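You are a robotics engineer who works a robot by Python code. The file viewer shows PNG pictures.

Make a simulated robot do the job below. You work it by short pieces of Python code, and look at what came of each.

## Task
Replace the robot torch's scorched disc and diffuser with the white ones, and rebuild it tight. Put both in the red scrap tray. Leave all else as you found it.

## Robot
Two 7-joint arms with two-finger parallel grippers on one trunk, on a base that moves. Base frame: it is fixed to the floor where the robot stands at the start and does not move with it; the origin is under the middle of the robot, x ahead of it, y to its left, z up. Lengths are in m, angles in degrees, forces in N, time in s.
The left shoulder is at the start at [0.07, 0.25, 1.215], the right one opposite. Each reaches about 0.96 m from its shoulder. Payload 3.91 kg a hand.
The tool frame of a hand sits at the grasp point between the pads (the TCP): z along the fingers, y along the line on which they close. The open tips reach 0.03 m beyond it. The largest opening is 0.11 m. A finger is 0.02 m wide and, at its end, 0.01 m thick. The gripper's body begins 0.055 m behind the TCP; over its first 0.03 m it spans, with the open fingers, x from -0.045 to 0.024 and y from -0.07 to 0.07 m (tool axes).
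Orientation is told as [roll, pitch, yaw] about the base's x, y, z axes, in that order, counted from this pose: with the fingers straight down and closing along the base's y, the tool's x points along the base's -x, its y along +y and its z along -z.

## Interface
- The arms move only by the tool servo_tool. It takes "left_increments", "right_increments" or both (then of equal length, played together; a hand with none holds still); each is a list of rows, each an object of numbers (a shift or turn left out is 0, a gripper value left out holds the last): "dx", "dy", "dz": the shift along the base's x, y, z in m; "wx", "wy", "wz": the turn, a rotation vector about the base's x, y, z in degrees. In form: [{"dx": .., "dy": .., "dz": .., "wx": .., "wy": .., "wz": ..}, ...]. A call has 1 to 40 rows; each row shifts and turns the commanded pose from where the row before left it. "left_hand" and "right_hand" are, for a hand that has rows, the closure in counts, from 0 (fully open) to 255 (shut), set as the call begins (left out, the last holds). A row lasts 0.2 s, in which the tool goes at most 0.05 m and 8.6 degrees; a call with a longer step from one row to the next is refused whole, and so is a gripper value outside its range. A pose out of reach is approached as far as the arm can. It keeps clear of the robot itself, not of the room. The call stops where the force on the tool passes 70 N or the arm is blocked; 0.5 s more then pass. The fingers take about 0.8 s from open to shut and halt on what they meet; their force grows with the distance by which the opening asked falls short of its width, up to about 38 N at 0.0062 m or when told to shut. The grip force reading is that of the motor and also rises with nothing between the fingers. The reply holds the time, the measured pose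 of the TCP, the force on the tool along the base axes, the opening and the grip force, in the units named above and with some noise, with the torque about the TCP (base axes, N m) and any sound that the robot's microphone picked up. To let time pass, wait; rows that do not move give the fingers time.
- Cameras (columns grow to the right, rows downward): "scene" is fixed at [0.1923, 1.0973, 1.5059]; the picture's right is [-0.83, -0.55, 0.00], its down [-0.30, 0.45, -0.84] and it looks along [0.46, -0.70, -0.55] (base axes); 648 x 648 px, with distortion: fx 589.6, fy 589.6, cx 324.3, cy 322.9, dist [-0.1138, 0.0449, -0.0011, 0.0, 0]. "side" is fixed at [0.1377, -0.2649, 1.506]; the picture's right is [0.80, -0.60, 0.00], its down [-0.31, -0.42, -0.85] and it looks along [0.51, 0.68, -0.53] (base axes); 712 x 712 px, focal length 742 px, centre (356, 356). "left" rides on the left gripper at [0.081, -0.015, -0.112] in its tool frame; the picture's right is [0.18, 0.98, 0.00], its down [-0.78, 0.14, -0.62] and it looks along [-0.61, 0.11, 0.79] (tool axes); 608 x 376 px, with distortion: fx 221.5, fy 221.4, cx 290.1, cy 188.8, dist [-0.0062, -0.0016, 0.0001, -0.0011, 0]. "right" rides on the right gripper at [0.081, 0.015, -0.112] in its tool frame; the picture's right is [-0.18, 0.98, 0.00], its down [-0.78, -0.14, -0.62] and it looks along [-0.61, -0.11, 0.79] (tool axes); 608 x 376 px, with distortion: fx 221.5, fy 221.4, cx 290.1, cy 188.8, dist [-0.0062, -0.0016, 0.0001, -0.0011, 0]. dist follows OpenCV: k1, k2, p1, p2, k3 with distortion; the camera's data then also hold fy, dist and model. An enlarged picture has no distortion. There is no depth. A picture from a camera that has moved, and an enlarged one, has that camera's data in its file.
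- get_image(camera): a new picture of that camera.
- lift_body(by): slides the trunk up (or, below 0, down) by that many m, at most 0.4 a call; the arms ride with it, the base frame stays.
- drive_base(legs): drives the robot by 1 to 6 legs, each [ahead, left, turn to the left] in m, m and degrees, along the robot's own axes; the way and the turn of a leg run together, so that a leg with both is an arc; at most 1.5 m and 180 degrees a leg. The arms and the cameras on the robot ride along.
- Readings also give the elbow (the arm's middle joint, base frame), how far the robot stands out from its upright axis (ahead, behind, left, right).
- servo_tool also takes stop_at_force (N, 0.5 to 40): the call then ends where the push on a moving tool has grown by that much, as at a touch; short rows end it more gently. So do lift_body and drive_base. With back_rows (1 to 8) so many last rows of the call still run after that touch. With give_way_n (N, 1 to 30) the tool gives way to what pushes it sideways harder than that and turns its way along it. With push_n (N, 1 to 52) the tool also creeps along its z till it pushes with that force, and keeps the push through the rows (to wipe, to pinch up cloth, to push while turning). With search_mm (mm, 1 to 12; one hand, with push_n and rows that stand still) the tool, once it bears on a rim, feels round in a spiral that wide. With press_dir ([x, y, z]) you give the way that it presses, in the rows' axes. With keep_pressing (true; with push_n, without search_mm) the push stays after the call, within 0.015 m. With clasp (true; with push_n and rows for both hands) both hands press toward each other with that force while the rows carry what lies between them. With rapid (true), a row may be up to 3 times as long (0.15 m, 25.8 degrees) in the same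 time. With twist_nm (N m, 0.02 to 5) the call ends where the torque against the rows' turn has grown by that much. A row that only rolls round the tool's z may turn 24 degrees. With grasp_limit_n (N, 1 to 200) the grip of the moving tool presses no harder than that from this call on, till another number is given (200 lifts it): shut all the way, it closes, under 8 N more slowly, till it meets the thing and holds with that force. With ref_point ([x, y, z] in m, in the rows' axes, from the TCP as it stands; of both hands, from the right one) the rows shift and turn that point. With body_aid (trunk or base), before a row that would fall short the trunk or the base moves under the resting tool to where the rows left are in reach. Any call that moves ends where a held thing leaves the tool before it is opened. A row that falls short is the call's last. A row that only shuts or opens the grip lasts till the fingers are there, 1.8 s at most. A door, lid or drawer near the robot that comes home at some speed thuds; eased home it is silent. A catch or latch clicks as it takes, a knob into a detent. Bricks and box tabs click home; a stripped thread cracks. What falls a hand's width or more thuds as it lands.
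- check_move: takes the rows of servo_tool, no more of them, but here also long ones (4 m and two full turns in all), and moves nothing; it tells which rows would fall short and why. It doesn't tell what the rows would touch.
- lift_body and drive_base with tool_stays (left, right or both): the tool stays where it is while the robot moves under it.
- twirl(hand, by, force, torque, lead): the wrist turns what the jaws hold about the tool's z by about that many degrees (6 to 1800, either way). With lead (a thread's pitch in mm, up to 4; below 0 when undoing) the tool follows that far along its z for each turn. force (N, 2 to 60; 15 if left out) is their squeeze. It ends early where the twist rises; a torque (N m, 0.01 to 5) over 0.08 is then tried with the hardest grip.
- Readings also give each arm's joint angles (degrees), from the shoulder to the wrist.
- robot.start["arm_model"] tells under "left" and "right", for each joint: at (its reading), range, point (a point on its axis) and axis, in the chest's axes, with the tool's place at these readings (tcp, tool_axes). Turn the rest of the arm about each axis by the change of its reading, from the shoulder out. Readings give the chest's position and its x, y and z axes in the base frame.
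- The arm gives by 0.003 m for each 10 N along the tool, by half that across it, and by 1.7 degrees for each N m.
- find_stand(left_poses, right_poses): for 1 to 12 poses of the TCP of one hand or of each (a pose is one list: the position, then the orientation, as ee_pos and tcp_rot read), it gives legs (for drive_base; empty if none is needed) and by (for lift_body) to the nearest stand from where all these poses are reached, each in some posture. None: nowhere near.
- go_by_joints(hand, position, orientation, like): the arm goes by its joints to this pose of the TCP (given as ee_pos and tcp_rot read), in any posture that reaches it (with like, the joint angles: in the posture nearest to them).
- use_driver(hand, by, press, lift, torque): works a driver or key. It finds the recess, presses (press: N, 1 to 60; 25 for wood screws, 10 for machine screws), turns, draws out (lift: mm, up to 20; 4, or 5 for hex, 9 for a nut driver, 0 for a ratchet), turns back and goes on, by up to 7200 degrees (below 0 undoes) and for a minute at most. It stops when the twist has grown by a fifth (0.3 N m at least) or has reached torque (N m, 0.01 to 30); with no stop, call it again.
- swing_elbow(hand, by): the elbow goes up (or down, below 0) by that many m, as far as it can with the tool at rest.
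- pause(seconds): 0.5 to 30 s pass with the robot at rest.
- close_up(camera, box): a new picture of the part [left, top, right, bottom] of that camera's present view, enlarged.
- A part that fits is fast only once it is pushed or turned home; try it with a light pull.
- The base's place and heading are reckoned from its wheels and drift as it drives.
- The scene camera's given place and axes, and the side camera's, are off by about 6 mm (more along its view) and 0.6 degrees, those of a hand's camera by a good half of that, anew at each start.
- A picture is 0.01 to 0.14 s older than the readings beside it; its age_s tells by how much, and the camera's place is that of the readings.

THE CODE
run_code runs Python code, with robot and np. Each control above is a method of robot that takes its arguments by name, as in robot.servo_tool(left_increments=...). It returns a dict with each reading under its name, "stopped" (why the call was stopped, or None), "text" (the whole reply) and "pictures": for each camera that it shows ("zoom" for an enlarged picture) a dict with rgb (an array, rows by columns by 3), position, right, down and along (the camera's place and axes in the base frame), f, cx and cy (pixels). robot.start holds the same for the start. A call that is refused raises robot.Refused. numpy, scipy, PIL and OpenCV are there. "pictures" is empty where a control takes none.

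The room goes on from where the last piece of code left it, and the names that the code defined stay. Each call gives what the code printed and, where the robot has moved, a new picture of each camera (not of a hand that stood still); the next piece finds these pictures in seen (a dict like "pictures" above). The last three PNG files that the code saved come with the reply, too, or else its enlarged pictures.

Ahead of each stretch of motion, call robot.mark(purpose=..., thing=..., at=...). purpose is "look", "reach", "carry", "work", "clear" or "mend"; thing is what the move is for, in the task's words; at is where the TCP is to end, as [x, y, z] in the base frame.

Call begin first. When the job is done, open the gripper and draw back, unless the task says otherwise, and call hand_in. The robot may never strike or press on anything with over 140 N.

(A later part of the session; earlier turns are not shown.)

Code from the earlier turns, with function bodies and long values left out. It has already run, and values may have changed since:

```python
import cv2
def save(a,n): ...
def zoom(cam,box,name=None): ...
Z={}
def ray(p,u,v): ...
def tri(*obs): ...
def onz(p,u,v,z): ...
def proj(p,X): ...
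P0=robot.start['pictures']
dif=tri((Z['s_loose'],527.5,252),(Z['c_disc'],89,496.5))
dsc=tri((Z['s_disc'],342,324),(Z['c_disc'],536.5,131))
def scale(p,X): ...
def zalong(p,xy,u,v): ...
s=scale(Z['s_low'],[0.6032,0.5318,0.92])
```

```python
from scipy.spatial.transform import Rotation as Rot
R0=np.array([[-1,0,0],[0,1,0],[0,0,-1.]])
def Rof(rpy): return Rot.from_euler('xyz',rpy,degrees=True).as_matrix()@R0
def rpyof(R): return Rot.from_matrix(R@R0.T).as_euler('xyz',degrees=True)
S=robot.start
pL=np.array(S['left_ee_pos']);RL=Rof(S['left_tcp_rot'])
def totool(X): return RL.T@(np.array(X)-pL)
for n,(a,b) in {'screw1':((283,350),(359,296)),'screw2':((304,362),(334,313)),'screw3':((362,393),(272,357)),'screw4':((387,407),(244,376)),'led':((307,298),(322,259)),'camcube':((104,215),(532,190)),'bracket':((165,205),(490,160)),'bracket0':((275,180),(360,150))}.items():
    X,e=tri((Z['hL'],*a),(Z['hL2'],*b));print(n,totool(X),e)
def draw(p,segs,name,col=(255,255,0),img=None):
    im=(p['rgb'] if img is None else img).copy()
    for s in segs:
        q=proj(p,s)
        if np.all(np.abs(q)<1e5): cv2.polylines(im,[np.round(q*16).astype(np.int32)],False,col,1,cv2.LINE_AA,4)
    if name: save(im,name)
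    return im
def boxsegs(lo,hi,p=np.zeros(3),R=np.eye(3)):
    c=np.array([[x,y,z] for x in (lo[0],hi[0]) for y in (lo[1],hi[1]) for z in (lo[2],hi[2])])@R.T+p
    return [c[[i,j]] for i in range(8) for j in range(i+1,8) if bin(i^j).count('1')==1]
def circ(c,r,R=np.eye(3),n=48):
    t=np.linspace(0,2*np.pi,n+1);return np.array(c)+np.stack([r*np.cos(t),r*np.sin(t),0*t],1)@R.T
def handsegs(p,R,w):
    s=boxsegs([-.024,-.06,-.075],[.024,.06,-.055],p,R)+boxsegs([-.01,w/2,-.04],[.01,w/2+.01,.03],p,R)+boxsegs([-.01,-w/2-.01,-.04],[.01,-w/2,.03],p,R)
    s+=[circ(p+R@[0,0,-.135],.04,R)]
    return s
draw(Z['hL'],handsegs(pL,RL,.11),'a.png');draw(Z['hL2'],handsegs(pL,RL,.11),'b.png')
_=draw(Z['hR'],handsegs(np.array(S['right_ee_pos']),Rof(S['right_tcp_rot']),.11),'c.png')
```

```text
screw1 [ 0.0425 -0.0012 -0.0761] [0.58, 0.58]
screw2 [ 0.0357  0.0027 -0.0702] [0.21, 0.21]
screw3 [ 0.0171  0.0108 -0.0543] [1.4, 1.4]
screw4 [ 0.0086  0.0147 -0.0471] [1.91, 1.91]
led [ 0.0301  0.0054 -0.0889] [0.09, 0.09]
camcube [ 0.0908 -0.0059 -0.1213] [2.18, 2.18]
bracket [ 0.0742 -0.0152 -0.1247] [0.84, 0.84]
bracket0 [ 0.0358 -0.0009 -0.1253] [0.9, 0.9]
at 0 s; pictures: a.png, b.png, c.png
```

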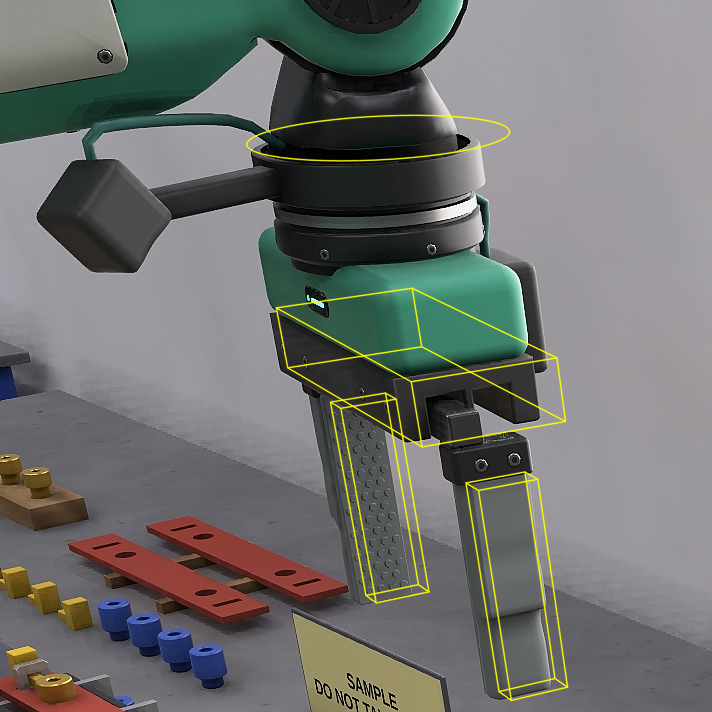

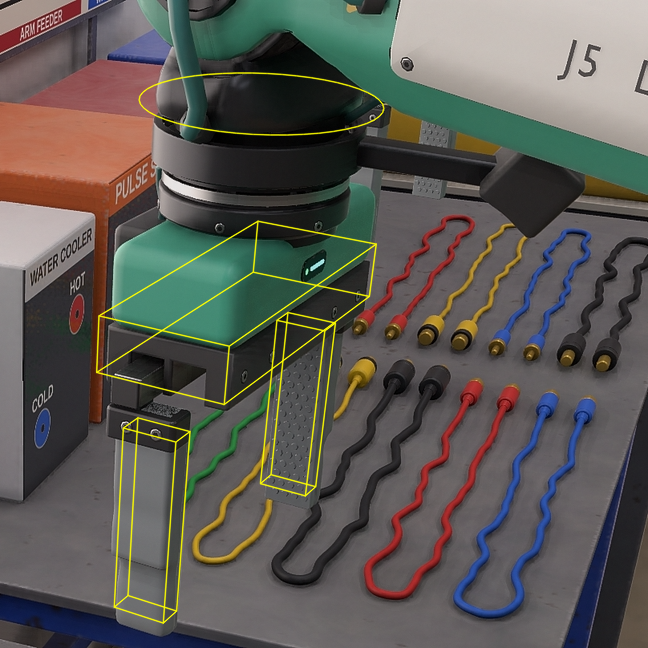

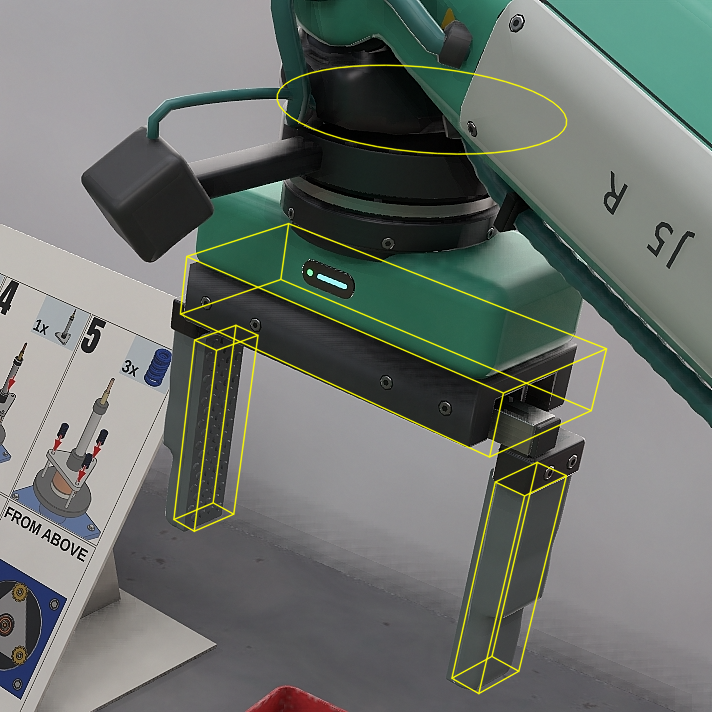

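```python
from scipy.optimize import least_squares
for n,(a,b) in {'screw+o':((283,350),(244,376)),'screw+i':((304,362),(272,357)),'screw-i':((362,393),(334,313)),'screw-o':((387,407),(359,296)),'led':((307,298),(307,271))}.items():
    X,e=tri((Z['hL'],*a),(Z['hL2'],*b));print(n,totool(X),e)
# arm model
AM=S['arm_model']
def fk(side,q):
    m=AM[side];T=np.eye(4);pts=[]
    for i in range(7):
        a=np.array(m['axis'][i]);a=a/np.linalg.norm(a);p=np.array(m['point'][i])
        pts.append(T[:3,:3]@p+T[:3,3])
        R=Rot.from_rotvec(a*np.radians(q[i]-m['at'][i])).as_matrix()
        M=np.eye(4);M[:3,:3]=R;M[:3,3]=p-R@p;T=T@M
    return T[:3,:3]@np.array(m['tcp'])+T[:3,3],T[:3,:3]@np.array(m['tool_axes']).T,np.array(pts)
def ik(side,p,R,q0,chest,yaw,w=0.002):
    Rc=Rot.from_euler('z',yaw,degrees=True).as_matrix()
    pc=Rc.T@(np.array(p)-chest);Rcc=Rc.T@R
    rg=np.array(AM[side]['range'])
    def f(q):
        a,b,_=fk(side,q)
        return np.r_[(a-pc)*1000,Rot.from_matrix(b@Rcc.T).as_rotvec()*300,(q-q0)*w]
    r=least_squares(f,np.clip(q0,rg[:,0]+3.1,rg[:,1]-3.1),bounds=(rg[:,0]+3,rg[:,1]-3))
    return r.x,np.linalg.norm(r.fun[:6]),fk(side,r.x)[2][3]@Rc.T+chest
def Rz(a): return Rot.from_euler('z',a,degrees=True).as_matrix()
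def Ry(a): return Rot.from_euler('y',a,degrees=True).as_matrix()
def Rt(yaw,pitch=0): return Rz(yaw)@Ry(pitch)@R0   # pitch>0: top of the hand leans away from its camera side
print(Rt(0,25)[:,2])
print('base edge',[onz(P0['scene'],u,v,z) for z in (0.2,0.3) for u,v in [(527,580),(545,520),(600,491)]])
print('legs',[onz(P0['scene'],u,v,0) for u,v in [(411,566),(456,540)]],[onz(P0['side'],u,v,0) for u,v in [(130,626),(95,595)]])
print('table scene',[onz(P0['scene'],u,v,0.77) for u,v in [(466,339),(325,647),(517,331)]])
```

```text
screw+o [ 0.0267  0.0523 -0.0627] [0.06, 0.06]
screw+i [ 0.0269  0.0319 -0.0626] [0.27, 0.27]
screw-i [ 0.0266 -0.0189 -0.0625] [0.86, 0.86]
screw-o [ 0.0268 -0.0404 -0.0625] [1.11, 1.11]
led [ 0.0281  0.0128 -0.0869] [0.34, 0.34]
[-0.4226  0.     -0.9063]
base edge [array([0.2379, 0.1224, 0.2   ]), array([ 0.2555, -0.0847,  0.2   ]), array([ 0.1486, -0.2727,  0.2   ]), array([0.2344, 0.197 , 0.3   ]), array([0.2507, 0.0058, 0.3   ]), array([ 0.1519, -0.1678,  0.3   ])]
legs [array([0.5478, 0.11  , 0.    ]), array([ 0.4742, -0.0452,  0.    ])] [array([0.4025, 1.0109, 0.    ]), array([0.3678, 1.1535, 0.    ])]
table scene [array([0.5227, 0.037 , 0.77  ]), array([0.4023, 0.7807, 0.77  ]), array([ 0.4372, -0.0578,  0.77  ])]
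at 0 s; pictures: none, as the robot has not moved
```

```python
def boxpts(lo,hi,d=0.002):
    ax=[np.linspace(lo[i],hi[i],max(2,int((hi[i]-lo[i])/d)+1)) for i in range(3)]
    G=np.stack(np.meshgrid(*ax,indexing='ij'),-1).reshape(-1,3)
    m=np.zeros(len(G),bool)
    for i in range(3): m|=np.isclose(G[:,i],lo[i])|np.isclose(G[:,i],hi[i])
    return G[m]
def handpts(w):
    H={}
    H['fing']=np.vstack([boxpts([-.01,w/2,0.005],[.01,w/2+.01,.03]),boxpts([-.01,-w/2-.01,0.005],[.01,-w/2,.03]),boxpts([-.0115,w/2,-.04],[.0115,w/2+.014,.005]),boxpts([-.0115,-w/2-.014,-.04],[.0115,-w/2,.005]),boxpts([-.013,w/2,-.055],[.013,w/2+.016,-.04]),boxpts([-.013,-w/2-.016,-.055],[.013,-w/2,-.04])])
    H['body']=np.vstack([boxpts([-.024,-.062,-.10],[.024,.062,-.055],.003),boxpts([-.045,-.045,-.105],[-.024,.045,-.055],.003)])
    t=np.linspace(0,2*np.pi,60)
    H['ring']=np.array([[.038*np.cos(a),.038*np.sin(a),z] for a in t for z in np.arange(-.17,-.097,.004)])
    H['brk']=np.array([[x,-x*.18+dy,-.124+dz] for x in np.arange(.035,.08,.002) for dy in(-.006,0,.006) for dz in (-.005,.005)])
    Rc=np.array([[0.18,0.98,0],[-0.78,0.14,-0.62],[-0.61,0.11,0.79]]).T
    H['cam']=boxpts([-.015,-.015,-.028],[.015,.015,.001])@Rc.T+[0.081,-0.015,-0.112]
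    return H
def cyl_d(P,c,r,z0,z1):
    dr=np.hypot(P[:,0]-c[0],P[:,1]-c[1])-r;dz=np.maximum(z0-P[:,2],P[:,2]-z1)
    return np.where((dr>0)&(dz>0),np.hypot(dr,dz),np.maximum(dr,dz)).min()
neck=[(.016,.88,.905),(.01,.905,1.0),(.0137,.995,1.013),(.0055,1.013,1.04),(.0035,1.04,1.066)]
H=handpts(0.036)
for pitch in (0,10,20,25,30,-15,-20,-25):
    out=[]
    for th in range(-90,91,15):
        R=Rt(th+(0 if pitch>=0 else 180),pitch);G=np.array([.05,0,.917]);p=G-R@[0,0,.023]
        d={k:min(cyl_d(v@R.T+p,(0,0),*c) for c in neck) for k,v in H.items()}
        k=min(d,key=d.get);out.append('%s%d'%(k[:2],d[k]*1000))
    print(pitch,out)
```

```text
0 ['bo-4', 'bo-4', 'bo-8', 'bo-2', 'bo5', 'br-1', 'br0', 'ri6', 'bo5', 'bo-2', 'bo-8', 'bo-4', 'bo-4']
10 ['bo-5', 'bo-8', 'bo1', 'ca6', 'ca0', 'ca0', 'ca0', 'ca8', 'fi17', 'bo11', 'bo1', 'bo-8', 'bo-5']
20 ['bo-7', 'bo3', 'fi9', 'ca1', 'ca0', 'ca0', 'ca1', 'ca11', 'fi17', 'fi12', 'fi9', 'bo3', 'bo-7']
25 ['bo-2', 'fi8', 'ca8', 'ca4', 'ca10', 'ca13', 'ca14', 'ca18', 'fi18', 'fi13', 'fi10', 'fi8', 'bo-2']
30 ['bo4', 'fi8', 'fi9', 'fi13', 'fi18', 'fi23', 'ca27', 'fi23', 'fi18', 'fi13', 'fi9', 'fi8', 'bo4']
-15 ['bo-8', 'bo-8', 'bo-8', 'bo-1', 'bo6', 'bo11', 'bo13', 'bo11', 'bo6', 'bo-1', 'bo-8', 'bo-8', 'bo-8']
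-20 ['bo-8', 'bo-8', 'bo-4', 'bo6', 'bo14', 'bo19', 'bo20', 'bo19', 'bo14', 'bo6', 'bo-4', 'bo-8', 'bo-8']
-25 ['bo-8', 'bo-6', 'bo3', 'fi13', 'fi18', 'fi22', 'fi27', 'fi22', 'fi18', 'fi13', 'bo3', 'bo-6', 'bo-8']
at 0 s; pictures: none, as the robot has not moved
```

```python
NUT={'A':np.array([.5891,.6184,.917]),'B':np.array([.6032,.5318,.917]),'C':np.array([.6702,.5873,.917])}
MID={'A':(-51,-30),'B':(69,-30),'C':(9,30)}
poses={}
for k in 'ABC':
    for d in (-60,0,60):
        R=Rt(MID[k][0]+d,MID[k][1]);poses[k+str(d)]=(NUT[k]-R@[0,0,.023],R)
poses['noz']=(np.array([.621,.579,1.06]),Rt(10));poses['nozup']=(np.array([.621,.579,1.14]),Rt(10))
poses['disc']=(np.array([.621,.579,.862]),Rt(10))
poses['tray']=(np.array([.87,.26,.81]),Rt(0));poses['wdisc']=(np.array([.6,.145,.80]),Rt(0));poses['left']=(np.array([.55,.80,.80]),Rt(10))
q0=np.array([30,60,0,70,100,-70,10.])
def test(bx,by,h,dz):
    chest=np.array([bx,by,1.215+dz]);print('stand',bx,by,h,dz)
    for k,(p,R) in poses.items():
        q,e,el=ik('left',p,R,q0,chest,h,w=0.01);print('  ',k,np.round(q).astype(int),round(e,1),np.round(el,2))
test(0.16,0.05,5,0)
print(robot.find_stand(left_poses=[list(map(float,np.r_[poses[k][0],rpyof(poses[k][1])])) for k in ['A-60','A60','B-60','B60','C-60','C0','C60','nozup','tray','wdisc','left']]))
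```

```text
stand 0.16 0.05 5 0
   A-60 [  25   66  -17   83   95 -108 -109] 0.0 [0.26 0.67 1.07]
   A0 [-10  62  19 101  89 -84 -54] 0.0 [0.16 0.66 1.04]
   A60 [ 16  99 -43 119  62 -39  44] 0.0 [0.17 0.7  1.27]
   B-60 [ -9  60   7 127  47 -79  33] 0.0 [0.16 0.65 1.02]
   B0 [  20   57  -25  124   32 -112   97] 0.0 [0.27 0.64 1.01]
   B60 [  71   62  -83  105   72 -112  166] 0.0 [0.37 0.66 1.15]
   C-60 [  69   57  -77   88   66 -112  -28] 0.0 [0.4  0.64 1.14]
   C0 [  72   55  -79   69   91 -112   19] 0.0 [0.41 0.64 1.15]
   C60 [  41   55  -26   73   88 -111   72] 0.0 [0.34 0.64 1.05]
   noz [  43   68  -26  105   79 -112   30] 0.0 [0.29 0.68 1.11]
   nozup [  73   74  -52  103   90 -112   32] 0.0 [0.3  0.69 1.19]
   disc [ 22  63 -27 100  65 -92  26] 0.0 [0.26 0.66 1.05]
   tray [ 56  13 -53  55  48 -91  26] 0.0 [0.53 0.41 1.01]
   wdisc [  31   20  -56  109   39 -107   58] 0.0 [0.4  0.44 0.9 ]
   left [ 10  72 -21  72  76 -75  -6] 0.0 [0.21 0.68 1.09]
{'stopped': None, 'text': 'legs: [[0.15, 0.075, 0.0], [0.0, 0.0, -15.0]]\nby: 0.0', 'legs': [[0.15, 0.075, 0.0], [0.0, 0.0, -15.0]], 'by': 0.0, 'pictures': {}}
at 0 s; pictures: scene, side
```

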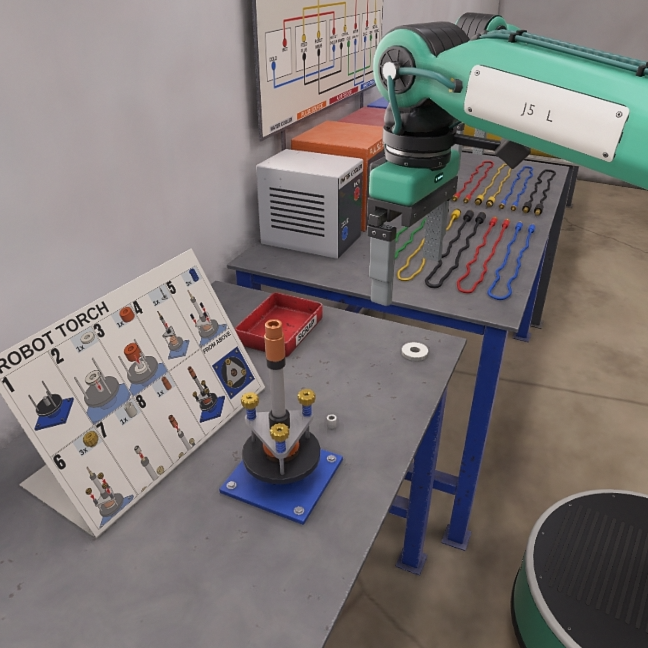

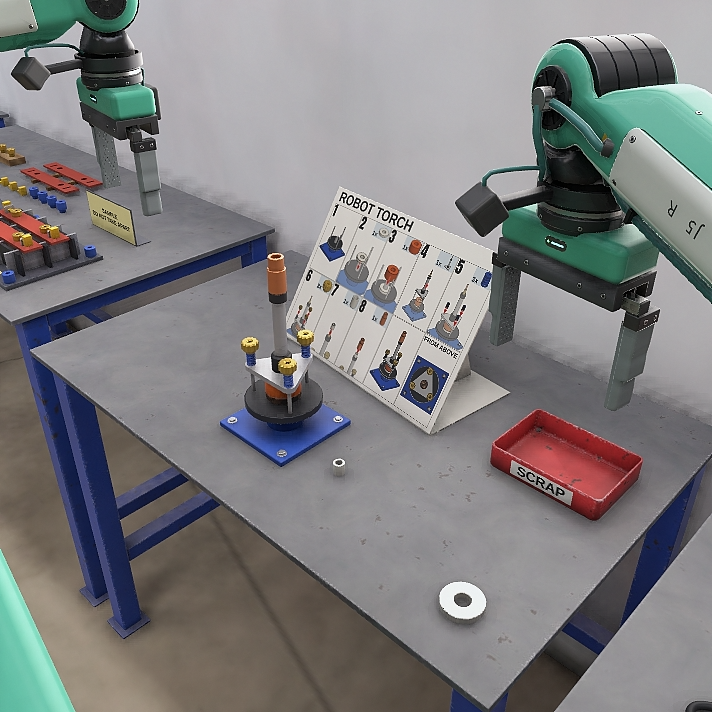

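```python
def ikm(side,p,R,q0,chest,yaw):
    Rc=Rz(yaw);pc=Rc.T@(np.array(p)-chest);Rcc=Rc.T@R
    rg=np.array(AM[side]['range']);mid=rg.mean(1);half=(rg[:,1]-rg[:,0])/2
    def f(q):
        a,b,_=fk(side,q)
        return np.r_[(a-pc)*1000,Rot.from_matrix(b@Rcc.T).as_rotvec()*300,((q-mid)/half)**3*0.5]
    r=least_squares(f,np.clip(q0,rg[:,0]+1,rg[:,1]-1),bounds=(rg[:,0],rg[:,1]),max_nfev=150)
    return r.x,np.linalg.norm(r.fun[:6]),fk(side,r.x)[2][3]@Rc.T+chest,np.min(half-np.abs(r.x-mid))
def test(bx,by,h,dz,v=False):
    chest=np.array([bx,by,1.215+dz]);o=[]
    for k,(p,R) in poses.items():
        q,e,el,m=ikm('left',p,R,np.array([50,90,-40,80,90,-70,10.]),chest,h);o.append('%s:%d%s'%(k,m,'!' if e>1 else ''))
        if v: print('  ',k,np.round(q).astype(int),round(e,1),np.round(el,2))
    print((bx,by,h,dz),' '.join(o))
for st in [(0.16,0.05,0,0),(0.16,0.05,0,0.08),(0.16,0.05,0,0.14),(0.17,0.10,0,0.08),(0.15,0.15,0,0.08),(0.17,0.05,-10,0.08)]:
    test(*st)
test(0.17,0.07,0,0.08,True)
```

```text
(0.16, 0.05, 0, 0) A-60:26 A0:41 A60:23 B-60:14 B0:17 B60:2 C-60:14 C0:12 C60:24 noz:19 nozup:32 disc:41 tray:37 wdisc:31 left:55
(0.16, 0.05, 0, 0.08) A-60:31 A0:38 A60:28 B-60:20 B0:22 B60:2 C-60:20 C0:18 C60:29 noz:29 nozup:19 disc:47 tray:41 wdisc:37 left:57
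(0.16, 0.05, 0, 0.14) A-60:34 A0:35 A60:33 B-60:25 B0:28 B60:3 C-60:24 C0:22 C60:32 noz:36 nozup:27 disc:53 tray:38 wdisc:39 left:53
(0.17, 0.1, 0, 0.08) A-60:36 A0:37 A60:21 B-60:14 B0:18 B60:0 C-60:19 C0:19 C60:33 noz:29 nozup:19 disc:40 tray:41 wdisc:36 left:62
(0.15, 0.15, 0, 0.08) A-60:37 A0:33 A60:18 B-60:13 B0:17 B60:0! C-60:19 C0:20 C60:34 noz:28 nozup:20 disc:40 tray:32 wdisc:36 left:60
(0.17, 0.05, -10, 0.08) A-60:35 A0:36 A60:25 B-60:16 B0:16 B60:0 C-60:20 C0:20 C60:36 noz:30 nozup:30 disc:41 tray:43 wdisc:32 left:40
   A-60 [  26   81  -47   86  112  -81 -116] 0.0 [0.28 0.71 1.24]
   A0 [ 42  96 -78 102 123 -37 -69] 0.0 [0.22 0.72 1.32]
   A60 [ 16 100 -59 119  38 -30  67] 0.0 [0.23 0.71 1.35]
   B-60 [ 13  91 -50 127  33 -46  72] 0.0 [0.25 0.72 1.29]
   B0 [ 44  74 -73 124  39 -91 124] 0.0 [0.33 0.7  1.21]
   B60 [  63   66  -87  106   69 -103  172] 0.0 [0.4  0.67 1.22]
   C-60 [  78   62 -103   91   74  -95  -18] 0.0 [0.44 0.66 1.25]
   C0 [ 75  61 -99  74 100 -96  20] 0.0 [0.44 0.66 1.24]
   C60 [ 52  71 -69  76 111 -83  67] 0.0 [0.36 0.69 1.21]
   noz [ 60  86 -66 111  86 -85  35] 0.0 [0.28 0.72 1.28]
   nozup [ 78  87 -72 112  92 -95  35] 0.0 [0.28 0.72 1.29]
   disc [ 35  76 -64 100  73 -66  35] 0.0 [0.31 0.7  1.21]
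   tray [ 61  21 -81  55  68 -73  35] 0.0 [0.57 0.44 1.11]
   wdisc [ 52  29 -93 104  52 -78  80] 0.0 [0.52 0.5  1.08]
   left [  7  78 -41  71  89 -55  -4] 0.0 [0.26 0.71 1.2 ]
(0.17, 0.07, 0, 0.08) A-60:34 A0:41 A60:24 B-60:17 B0:20 B60:0 C-60:19 C0:19 C60:31 noz:29 nozup:19 disc:43 tray:41 wdisc:36 left:60
at 0 s; pictures: none, as the robot has not moved
```

```python
MID['B']=(-111,30)
for d in (-60,0,60):
    R=Rt(MID['B'][0]+d,MID['B'][1]);poses['B'+str(d)]=(NUT['B']-R@[0,0,.023],R)
for st in [(0.08,0.12,-25,0),(0.08,0.12,-25,0.06),(0.08,0.12,-20,0.06),(0.06,0.12,-25,0.06),(0.08,0.16,-25,0.06),(0.06,0.08,-25,0.06)]:
    test(*st)
test(0.07,0.12,-24,0.06,True)
```

```text
(0.08, 0.12, -25, 0) A-60:34 A0:20 A60:18 B-60:10 B0:13 B60:31 C-60:34 C0:25 C60:34 noz:28 nozup:25 disc:36 tray:40 wdisc:30 left:38
(0.08, 0.12, -25, 0.06) A-60:34 A0:24 A60:22 B-60:14 B0:17 B60:22 C-60:20 C0:21 C60:30 noz:31 nozup:27 disc:40 tray:43 wdisc:36 left:25
(0.08, 0.12, -20, 0.06) A-60:34 A0:32 A60:22 B-60:15 B0:19 B60:17 C-60:18 C0:18 C60:36 noz:32 nozup:32 disc:42 tray:42 wdisc:39 left:36
(0.06, 0.12, -25, 0.06) A-60:33 A0:27 A60:24 B-60:17 B0:20 B60:19 C-60:20 C0:19 C60:30 noz:33 nozup:29 disc:43 tray:43 wdisc:39 left:24
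(0.08, 0.16, -25, 0.06) A-60:35 A0:26 A60:17 B-60:11 B0:15 B60:18 C-60:18 C0:21 C60:32 noz:27 nozup:27 disc:37 tray:43 wdisc:39 left:35
(0.06, 0.08, -25, 0.06) A-60:32 A0:25 A60:24 B-60:20 B0:22 B60:31 C-60:22 C0:19 C60:28 noz:32 nozup:28 disc:46 tray:43 wdisc:36 left:12
   A-60 [  65  105 -102   87  130  -69 -123] 0.0 [0.32 0.71 1.31]
   A0 [  78  119 -113  103  122  -39  -67] 0.0 [0.21 0.72 1.3 ]
   A60 [ 35 116 -91 121  22 -22  96] 0.0 [0.3  0.69 1.41]
   B-60 [ 13 112 -68 128  18 -33 -70] 0.0 [0.36 0.67 1.41]
   B0 [ -3 100 -38 125  51 -73 -39] 0.0 [0.41 0.67 1.34]
   B60 [ 41  88 -67 107  77 -96  -5] 0.0 [0.42 0.67 1.26]
   C-60 [ 54  85 -78  91  76 -95 -18] 0.0 [0.44 0.66 1.25]
   C0 [ 53  84 -76  74 104 -95  20] 0.0 [0.44 0.66 1.24]
   C60 [ 42  95 -75  77 133 -71  59] 0.0 [0.39 0.69 1.29]
   noz [ 44 114 -64 111 100 -68  34] 0.0 [0.3  0.7  1.39]
   nozup [ 45 117 -55 111 106 -77  32] 0.0 [0.28 0.7  1.4 ]
   disc [ 15  99 -62 101  91 -43  39] 0.0 [0.39 0.68 1.32]
   tray [ 58  43 -74  56  75 -72  36] 0.0 [0.58 0.45 1.12]
   wdisc [ 50  49 -83 106  58 -75  84] 0.0 [0.54 0.49 1.1 ]
   left [  30   97 -100   73  137  -31  -18] 0.0 [0.38 0.69 1.3 ]
(0.07, 0.12, -24, 0.06) A-60:33 A0:27 A60:23 B-60:15 B0:19 B60:19 C-60:19 C0:19 C60:31 noz:32 nozup:29 disc:42 tray:43 wdisc:38 left:27
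at 0 s; pictures: none, as the robot has not moved
```

```python
robot.mark(purpose="reach",thing="torch nozzle",at=[0.67,0.48,1.23])
r=robot.drive_base(legs=[[0.045,0.115,-22]])
print(r['text'])
```

```text
t: 2.2
left_ee_pos: [0.6827, 0.4676, 1.2312]
left_tcp_rot: [-0.1, 0.0, -22.3]
left_contact_force: [0.0, 0.9, -0.8]
left_ft_torque: [0.02, 0.04, 0.0]
left_gripper_width: 0.1102
left_finger_force: 0.2
left_joint angles: [9.2, 113.3, 1.6, 100.7, 114.8, -96.1, 10.6]
left_elbow: [0.3575, 0.6524, 1.3747]
right_ee_pos: [0.6165, -0.0712, 1.2043]
right_tcp_rot: [-0.1, 0.1, -22.1]
right_contact_force: [-0.4, 0.5, 0.4]
right_ft_torque: [-0.02, 0.02, 0.03]
right_gripper_width: 0.1099
right_finger_force: 0.0
right_joint angles: [100.0, 9.0, -76.2, 81.8, -82.1, 106.4, -104.9]
right_elbow: [0.3831, -0.341, 1.2879]
trunk travel left (down, up): [-0.65, 0.29]
robot x, y, heading: [0.0659, 0.1048, -22.3]
stands out: [0.623, 0.29, 0.695, 0.365]
chest position: [0.0708, 0.1053, 1.2151]
chest axes: [[0.9255, -0.3788, -0.0032], [0.3788, 0.9255, -0.002], [0.0038, 0.0006, 1.0]]
at 2 s; pictures: scene, right, left, side
```

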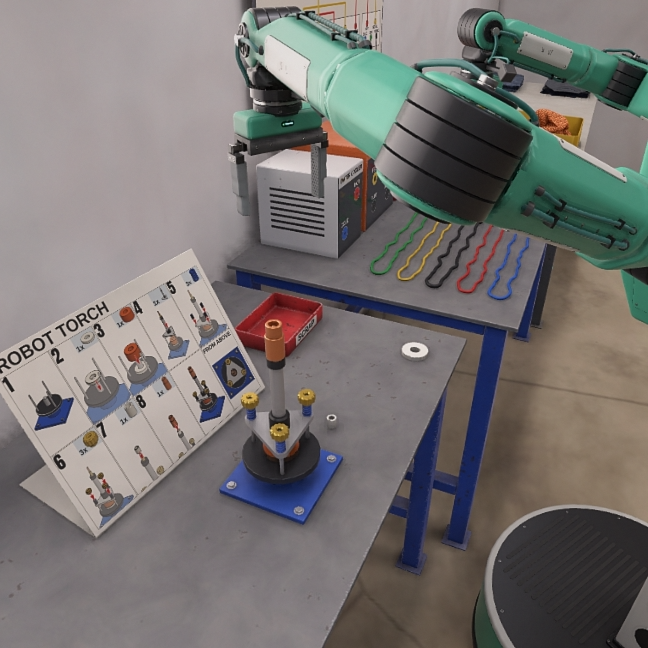

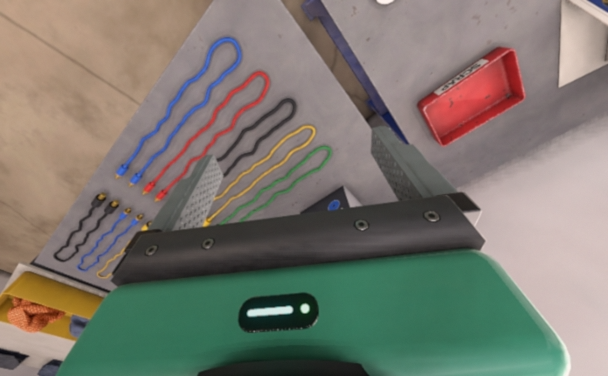

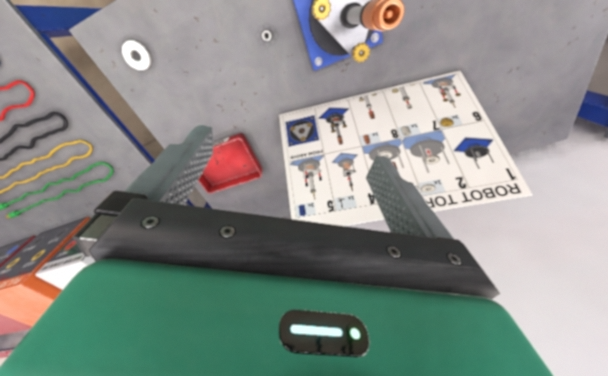

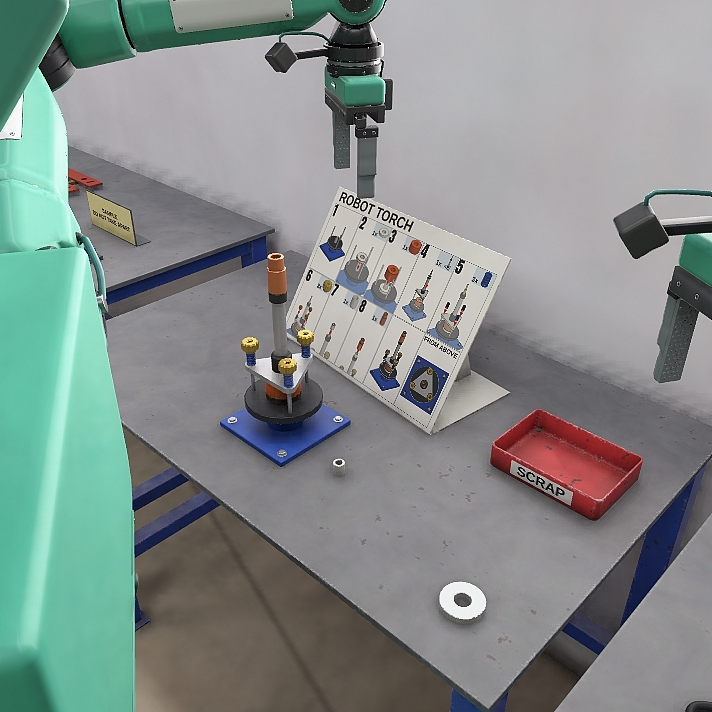

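```python
def pose(r,s='left'): return np.array(r[s+'_ee_pos']),Rof(r[s+'_tcp_rot'])
HP={}  # hand pose of each picture
cur=r
def zh(key,cam,box,name=None):
    rr=robot.close_up(camera=cam,box=[int(b) for b in box]);z=rr['pictures']['zoom'];Z[key]=z;HP[key]=pose(cur)
    if name: save(z['rgb'],name)
    return z
zh('h1s','side',[285,65,425,205],'a.png');zh('h1c','scene',[215,100,335,220],'b.png');zh('h1l','left',[250,0,420,105],'c.png')
g=robot.get_image(camera='left');print(g.keys(),g['text'])
print(Z['h1l']['rgb'].shape)
```

```text
dict_keys(['stopped', 'text', 'taken', 'pictures']) taken
(378, 608, 3)
at 2 s; pictures: a.png, b.png, c.png
```

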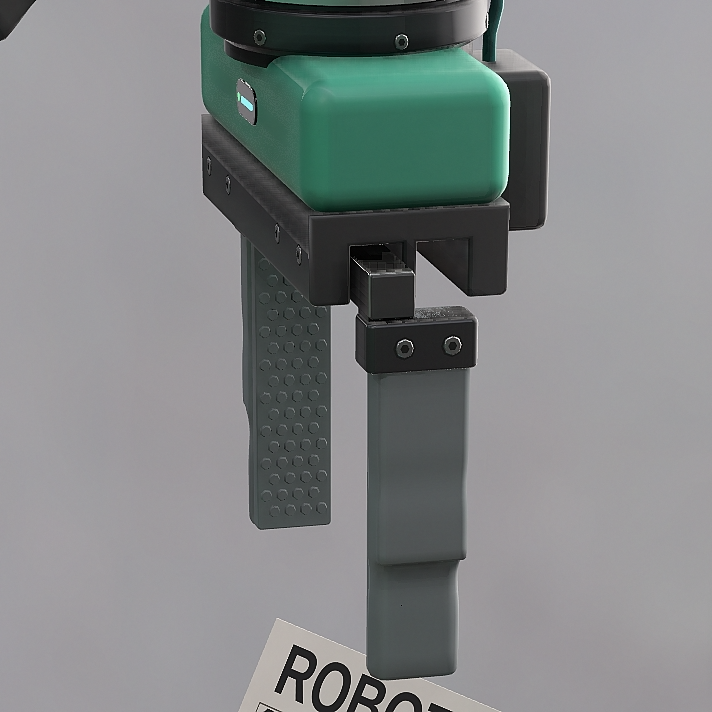

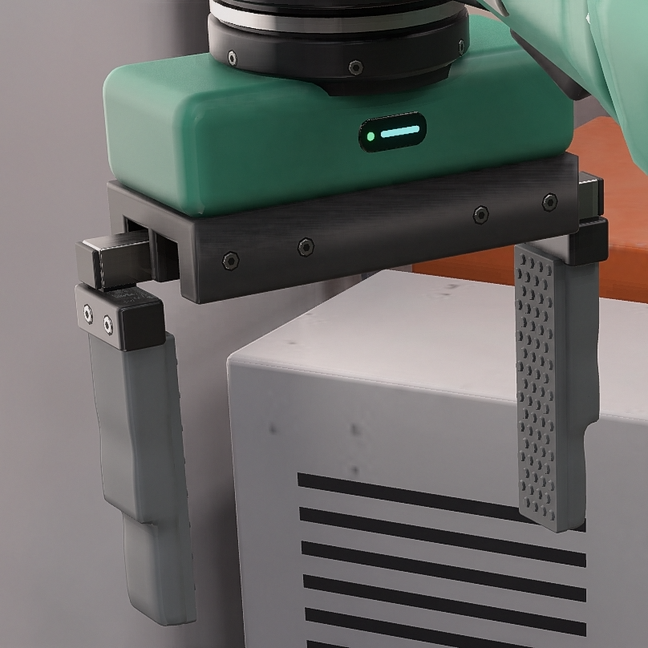

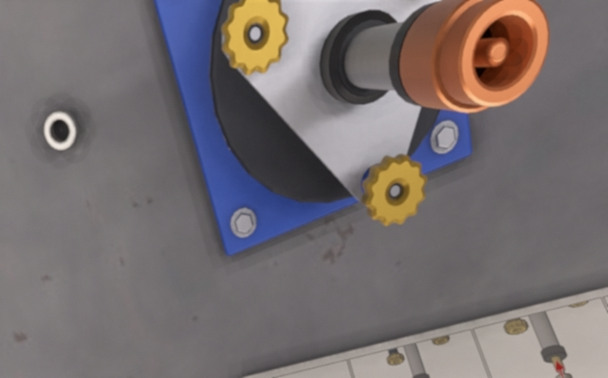

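```python
from scipy.spatial.transform import Slerp
CMD=[np.array(cur['left_ee_pos']),Rt(-22.3)]
def cnt(w): return int(round(255*(1-w/0.11)))
def mkrows(path,start=None):
    p,R=CMD if start is None else start;rows=[]
    for q,Q in path:
        d=q-p;w=Rot.from_matrix(Q@R.T).as_rotvec(degrees=True)
        rows.append(dict(dx=float(d[0]),dy=float(d[1]),dz=float(d[2]),wx=float(w[0]),wy=float(w[1]),wz=float(w[2])));p,R=q,Q
    return rows
def plan(wps,v=0.04,wv=7.5,rad=0.02,start=None,minrows=1):
    """smooth path through waypoints [(p,R)], corners rounded, eased at both ends"""
    W=[tuple(CMD if start is None else start)]+[(np.array(p,float),R) for p,R in wps]
    P=[];Q=[]
    cost=[max(np.linalg.norm(b[0]-a[0])/v,Rot.from_matrix(b[1]@a[1].T).magnitude()*57.3/wv,1e-6) for a,b in zip(W,W[1:])]
    T=np.r_[0,np.cumsum(cost)];sl=Slerp(T,Rot.from_matrix([w[1] for w in W]));PP=np.array([w[0] for w in W])
    def at(t):
        t=min(max(t,0),T[-1]);return np.array([np.interp(t,T,PP[:,i]) for i in range(3)])
    def pos(t):
        for i in range(1,len(W)-1):
            h=min(rad/v,cost[i-1]*.45,cost[i]*.45)
            if abs(t-T[i])<h:
                s=(t-T[i]+h)/(2*h);return (1-s)**2*at(T[i]-h)+2*s*(1-s)*PP[i]+s*s*at(T[i]+h)
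        return at(t)
    n=max(minrows,int(np.ceil(T[-1]+1.2)) if T[-1]>0.6 else 1)
    wts=np.ones(n)
    if n>=3: wts[0]=.5;wts[-1]=.35
    if n>=5: wts[1]=.9;wts[-2]=.75
    while T[-1]/wts.sum()>1.1: wts=np.insert(wts,len(wts)//2,1.)
    ts=np.minimum(np.cumsum(wts)/wts.sum()*T[-1],T[-1])
    return [(pos(t),sl(t).as_matrix()) for t in ts]
LOG=[]
def show(r):
    p,R=pose(r)
    print('t',r['t'],'pos',p,'rpy',r['left_tcp_rot'],'err mm',np.round((p-CMD[0])*1000,1),'deg',np.round(Rot.from_matrix(R@CMD[1].T).as_rotvec(degrees=True),1),'F',r['left_contact_force'],'T',r['left_ft_torque'],'w',r['left_gripper_width'],'g',r['left_finger_force'],'stop',r['stopped'])
    ex=[l for l in r['text'].split('\n') if not l.startswith(('t:','left_','right_','trunk travel','robot x','stands out','chest '))]
    if ex: print('   ',ex)
def run(path,hand=None,quiet=False,**kw):
    global cur
    while path:
        part,path=path[:40],path[40:]
        a=dict(left_increments=mkrows(part),**kw)
        if hand is not None: a['left_hand']=hand
        r=robot.servo_tool(**a);cur=r
        CMD[:]=[part[-1][0].copy(),part[-1][1].copy()]
        LOG.append((CMD[0].copy(),CMD[1].copy(),{k:v for k,v in r.items() if k!='pictures'}))
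        if not quiet or r['stopped']: show(r)
        if r['stopped']:
            CMD[:]=list(pose(r));break
    return r
def go(wps,hand=None,v=0.04,wv=7.5,rad=0.02,minrows=1,quiet=False,**kw): return run(plan(wps,v,wv,rad,minrows=minrows),hand,quiet,**kw)
def hold(n=2,hand=None,quiet=False,**kw): return run([(CMD[0].copy(),CMD[1].copy())]*n,hand,quiet,**kw)
def chk(path,start=None): print(robot.check_move(left_increments=mkrows(path,start))['text'])
RN=Rt(-22.3)
path=plan([([0.620,0.577,1.125],RN)]);chk(path)
robot.mark(purpose="reach",thing="torch nozzle",at=[0.62,0.577,1.125])
r=run(path,hand=cnt(0.046));print(r['left_joint angles'],r['left_elbow'],r['chest position'])
zh('h2s','side',[215,145,345,295],'a.png');zh('h2c','scene',[215,215,345,365],'b.png');_=zh('h2l','left',[200,90,370,230],'c.png')
```

```text
every row is in reach
t 4.5 pos [0.6187 0.5773 1.126 ] rpy [-0.2, 0.1, -22.3] err mm [-1.3  0.3  1. ] deg [-0.1  0.2  0. ] F [0.2, -0.1, 0.8] T [0.02, 0.01, 0.02] w 0.0466 g 0.1 stop None
    ["left joints allow a turn about the tool's z of: [170.0, -200.0]"]
[40.7, 118.7, -45.6, 108.4, 110.1, -82.4, -2.8] [0.2655, 0.68, 1.3626] [0.0703, 0.1056, 1.2156]
at 5 s; pictures: scene, left, side, a.png, b.png, c.png
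```

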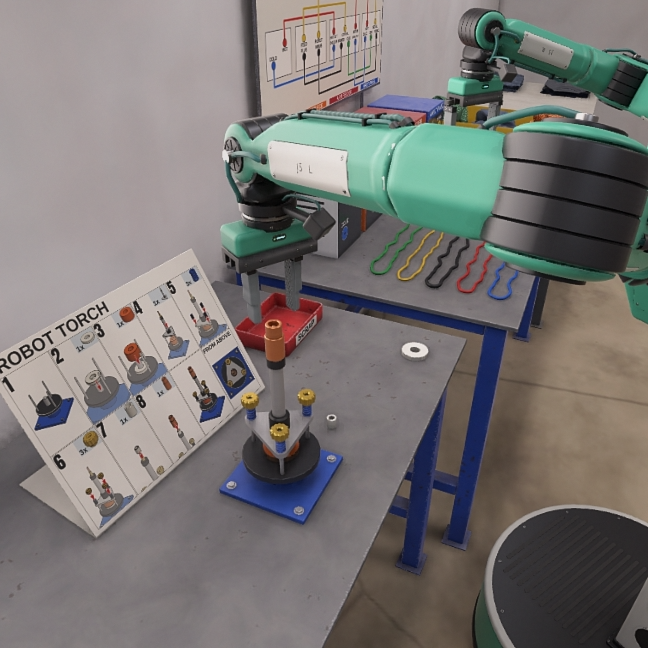

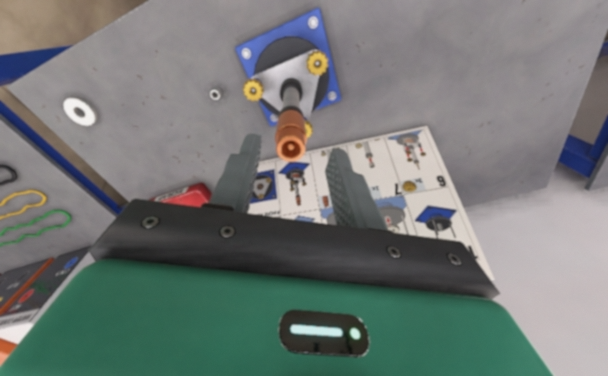

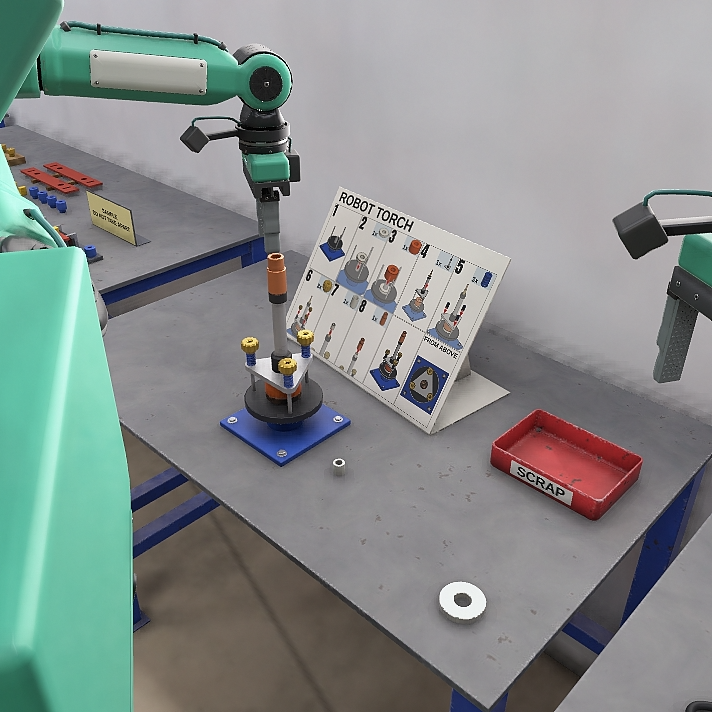

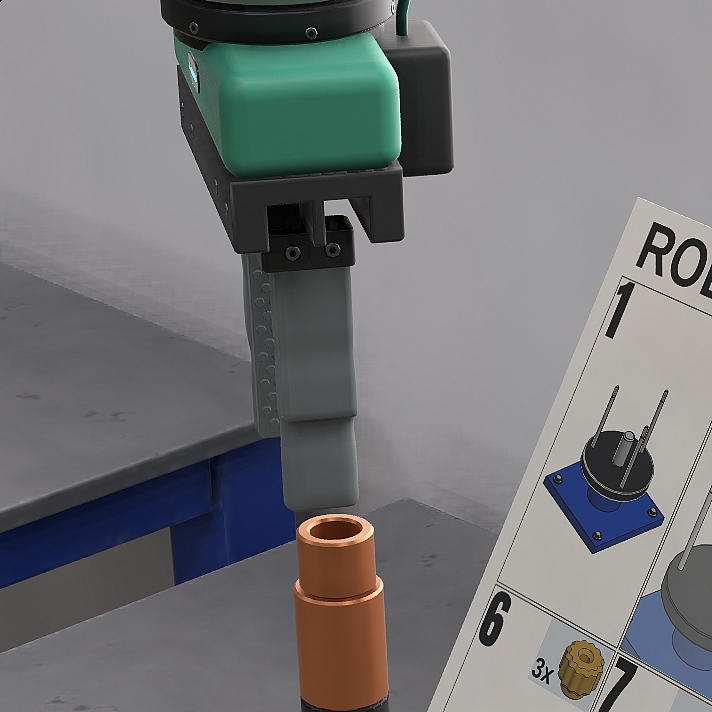

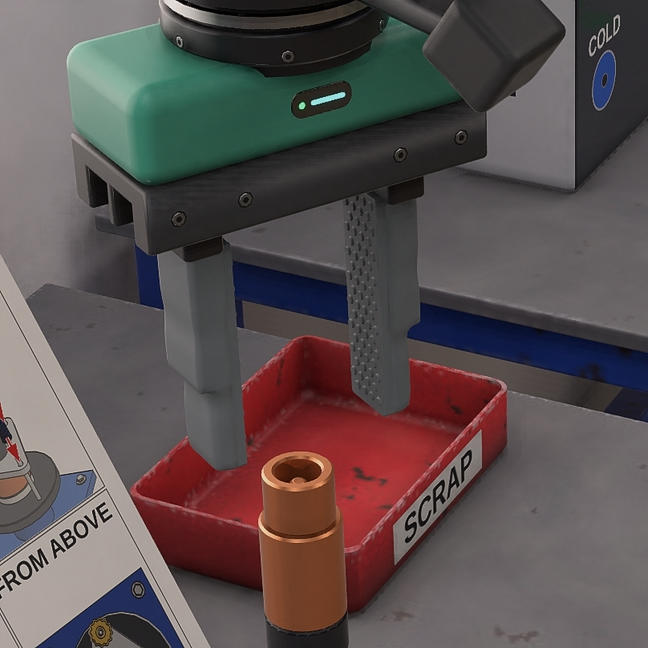

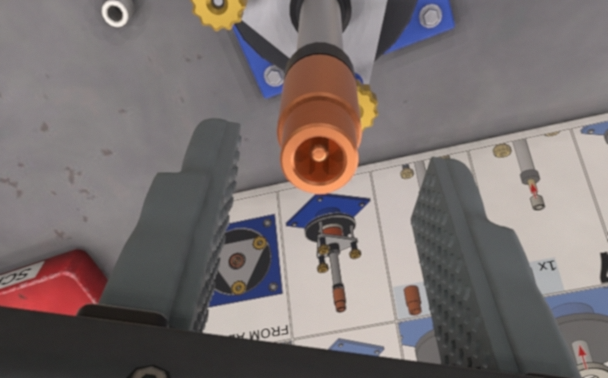

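```python
zh('h2l2','left',[200,0,362,100],'a.png');zh('h2l3','left',[50,70,150,140],'b.png');_=zh('h2l4','left',[120,190,480,340],'c.png')
```

```text
at 5 s; pictures: a.png, b.png, c.png
```

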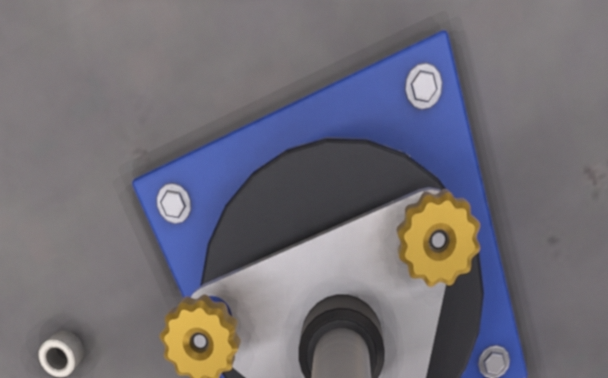

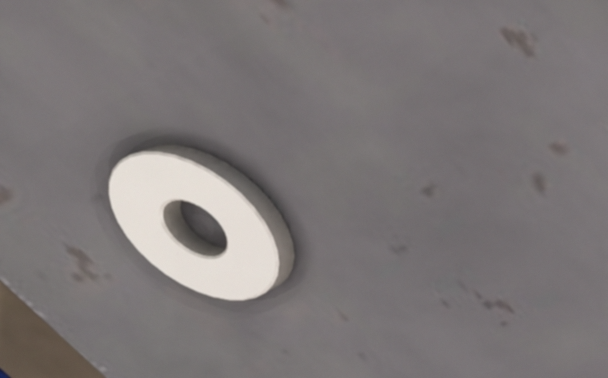

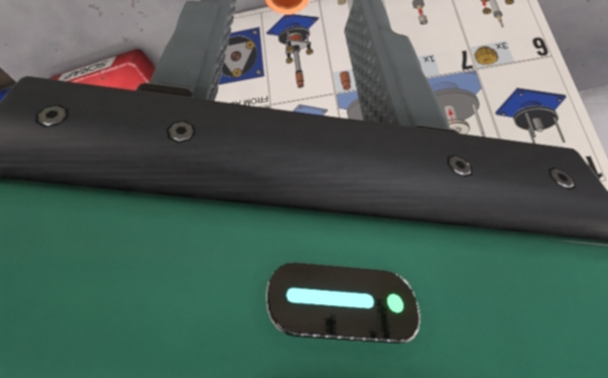

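```python
CAMOF={}
for k in Z:
    p=Z[k]['position']
    CAMOF[k]='scene' if np.allclose(p,P0['scene']['position']) else 'side' if np.allclose(p,P0['side']['position']) else 'left'
PRE={'hL','hL2','l0'}
HP['hL']=HP['hL2']=(pL,RL)
HW={'hL':.1102,'hL2':.1102,'h1s':.1102,'h1c':.1102,'h2s':.0466,'h2c':.0466,'h2l4':.0466,'h2l':.0466}
WO={'nutA':[('c_low',324,287),('s_low',146,94),('l0',374,174),('h2l2',439,239)],
'nutB':[('c_low',480,78),('s_low',371,222),('l0',246,171),('h1l',255,34),('h2l2',200,341)],
'nutC':[('c_low',150,100),('s_low',475,48),('h1l',395,190)],
'noz':[('c_top',287,77),('s_top',330,66),('h1l',505,50),('h2l',320,158),('h2s',335,530),('h2c',297,468)],
'bA':[('c_base',412,546),('s_low',42,555),('h2l2',424,86),('l0',394,49)],
'bB':[('c_base',560,306),('s_loose',188,187),('h2l2',173,203),('l0',242,46)],
'bC':[('s_low',670,550),('h1l',243,223),('h2l',274,76)],
'bD':[('c_base',104,431),('h1l',444,136),('h2l2',494,362)],
'fA':[('c_low',339,548),('s_low',170,388)],'fB':[('c_low',486,334),('s_low',386,521)],'fC':[('c_low',172,355),('s_low',487,340)],
'dif':[('s_loose',527.5,252),('c_disc',89,496.5),('h1l',60,131),('h2l2',56,358),('l0',143,92)],
'disc':[('s_disc',342,324),('c_disc',536.5,131),('h2l3',195,227)]}
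HO={'h1s':{'+o':(209,165),'+i':(228,185),'-i':(278,234),'-o':(299,255),'f-+':(405,348),'f--':(452,345),'led':(239,97),'t++':(257,528),'t+-':(330,524)},
'h1c':{'+o':(230,260),'+i':(306,246),'-i':(480,214),'-o':(549,202),'f+-':(88,314),'f++':(108,325),'led':(371,136),'t--':(521,514),'t-+':(557,533)},
'h2s':{'f-+':(293,253),'f--':(333,250),'-o':(226,210),'-i':(215,188),'+i':(192,134),'+o':(184,112)},
'h2c':{'+o':(179,219),'+i':(246,200),'-i':(401,155),'-o':(461,137),'led':(302,106),'t--':(354,397),'t-+':(383,415)},
'h2l4':{'-o':(52,116),'-i':(180,131),'+i':(459,166),'+o':(562,178),'led':(395,303)},
'hL':{'+o':(283,350),'+i':(304,362),'-i':(362,393),'-o':(387,407),'f-+':(481,465),'f--':(514,459),'led':(307,298)},
'hL2':{'+o':(244,376),'+i':(272,357),'-i':(334,313),'-o':(359,296),'f+-':(127,427),'f++':(155,434),'led':(307,271)}}
def hfeat(n,h,w):
    sx,yo,yi,sz,fx,fy,fz,lx,ly,lz=h;sg={'+':1,'-':-1}
    if n=='led': return np.array([lx,ly,lz])
    if n[0]=='f': return np.array([sg[n[2]]*fx,sg[n[1]]*(w/2+fy),fz])
    if n[0]=='t': return np.array([sg[n[2]]*.0098,sg[n[1]]*w/2,.0298])
    return np.array([sx,sg[n[0]]*(yo if n[1]=='o' else yi),sz])
def corr(p,c):
    B=np.array([p['right'],p['down'],p['along']]).T
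    B2=B@Rot.from_rotvec(c[3:]).as_matrix()
    q=dict(p);q['position']=np.array(p['position'])+B@c[:3];q['right'],q['down'],q['along']=B2.T;return q
CAL={'scene':np.zeros(6),'side':np.zeros(6),'left':np.zeros(6)};HF=np.array([.021,.046,.025,-.063,.005,.015,-.045,.022,.007,-.088])
WP={}
def bundle(verbose=True):
    global HF
    names=list(WO)
    for n in names:
        if n not in WP: WP[n]=tri(*[(Z[k],u,v) for k,u,v in WO[n]])[0]
    hk=sorted({k for k in list(HO)+[o[0] for n in names for o in WO[n]] if k in HO or CAMOF[k]=='left'})
    grp={};gid={}
    for k in hk:
        key='pre' if k in PRE else tuple(np.round(HP[k][0],5));gid[k]=grp.setdefault(key,len(grp))
    ng=len(grp)
    x0=np.r_[CAL['scene'],CAL['side'],CAL['left'],HF,np.zeros(6*ng),np.ravel([WP[n] for n in names])]
    def f(x,lab=None):
        C={'scene':x[:6],'side':x[6:12],'left':x[12:18]};h=x[18:28];G=x[28:28+6*ng].reshape(-1,6);W=x[28+6*ng:].reshape(-1,3)
        res=[x[:3]/[.005,.005,.008],x[3:6]/.008,x[6:9]/[.005,.005,.008],x[9:12]/.008,x[12:15]/.003,x[15:18]/.005]
        for key,i in grp.items(): res.append(G[i]/([.004,.004,.001,.002,.002,.005] if key=='pre' else [.0003]*3+[.0012]*3))
        def hp(k):
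            p,R=HP[k] if k in HP else (pL,RL);g=G[gid[k]];D=Rot.from_rotvec(g[3:]).as_matrix();return p,R,g[:3],D
        cache={}
        def cam(k):
            if k not in cache:
                q=corr(Z[k],C[CAMOF[k]])
                if CAMOF[k]=='left':
                    p,R,t,D=hp(k);q['position']=p+t+D@(q['position']-p)
                    for a in('right','down','along'): q[a]=D@q[a]
                cache[k]=q
            return cache[k]
        for n,X in zip(names,W):
            for k,u,v in WO[n]:
                e=proj(cam(k),X)[0]-[u-.5+.5,v];res.append(e/1.3)
                if lab is not None: lab.append((n,k,np.round(e,1)))
        for k,d in HO.items():
            p,R,t,D=hp(k)
            for n,uv in d.items():
                e=proj(cam(k),p+t+D@R@hfeat(n,h,HW[k]))[0]-uv;res.append(e/(2.5 if n[0]=='t' else 1.3))
                if lab is not None: lab.append((n,k,np.round(e,1)))
        return np.concatenate(res)
    r=least_squares(f,x0,x_scale=.001,loss='soft_l1',f_scale=2);x=r.x;lab=[];f(x,lab)
    CAL['scene'],CAL['side'],CAL['left']=x[:6],x[6:12],x[12:18];HF=x[18:28]
    cov=np.linalg.inv(r.jac.T@r.jac);sd=np.sqrt(np.diag(cov))[28+6*ng:].reshape(-1,3)
    for i,n in enumerate(names): WP[n]=x[28+6*ng:].reshape(-1,3)[i]
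    if verbose:
        for c in CAL: print(c,np.round(CAL[c][:3]*1000,1),np.round(np.degrees(CAL[c][3:]),2))
        print('HF',HF*1000);print('G',np.round(x[28:28+6*ng].reshape(-1,6)*1000,1))
        for n,s in zip(names,sd): print(n,WP[n],np.round(s*1000,2))
        print('rms',np.sqrt(np.mean([l[2]**2 for l in lab])),[l for l in lab if np.abs(l[2]).max()>2.5])
bundle()
```

```text
scene [5.  1.2 1.2] [ 0.74 -0.36  0.33]
side [-3.7  5.7 -4.7] [ 0.47  0.52 -0.07]
left [-1.8  1.8  9.2] [-0.22 -0.27 -0.11]
HF [ 23.3182  46.026   25.2779 -64.7008   5.4512  16.7695 -49.3908  24.8518   6.4504 -88.7888]
G [[ 0.2  0.3 -0.1 -0.   0.5 -0.6]
 [-0.2 -0.2  0.   0.5 -0.6  0.2]
 [-2.7  0.1  1.4 -1.2  0.4 -2.1]]
nutA [0.5937 0.612  0.9299] [0.69 0.63 0.9 ]
nutB [0.6077 0.526  0.9296] [0.7  0.59 0.86]
nutC [0.675  0.5809 0.9305] [0.73 0.66 0.88]
noz [0.6247 0.573  1.0766] [0.45 0.42 0.54]
bA [0.5573 0.6231 0.7927] [0.96 0.82 1.26]
bB [0.5764 0.5041 0.7927] [0.98 0.77 1.24]
bC [0.6951 0.5227 0.7935] [1.11 0.98 1.42]
bD [0.6765 0.6416 0.7921] [1.04 0.96 1.41]
fA [0.5942 0.6122 0.8386] [0.87 0.76 1.12]
fB [0.608  0.5263 0.8386] [0.89 0.73 1.1 ]
fC [0.6759 0.5811 0.8387] [0.92 0.77 1.14]
dif [0.6274 0.4262 0.7981] [1.02 0.8  1.23]
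disc [0.6034 0.1392 0.7881] [1.31 1.25 1.42]
rms 0.9619587222606453 [('t++', 'h1s', array([0.8, 2.7])), ('t--', 'h1c', array([-3.5, -1.7])), ('t--', 'h2c', array([-3.5, -5.5])), ('t-+', 'h2c', array([-0.3,  2.8]))]
at 5 s; pictures: none, as the robot has not moved
```

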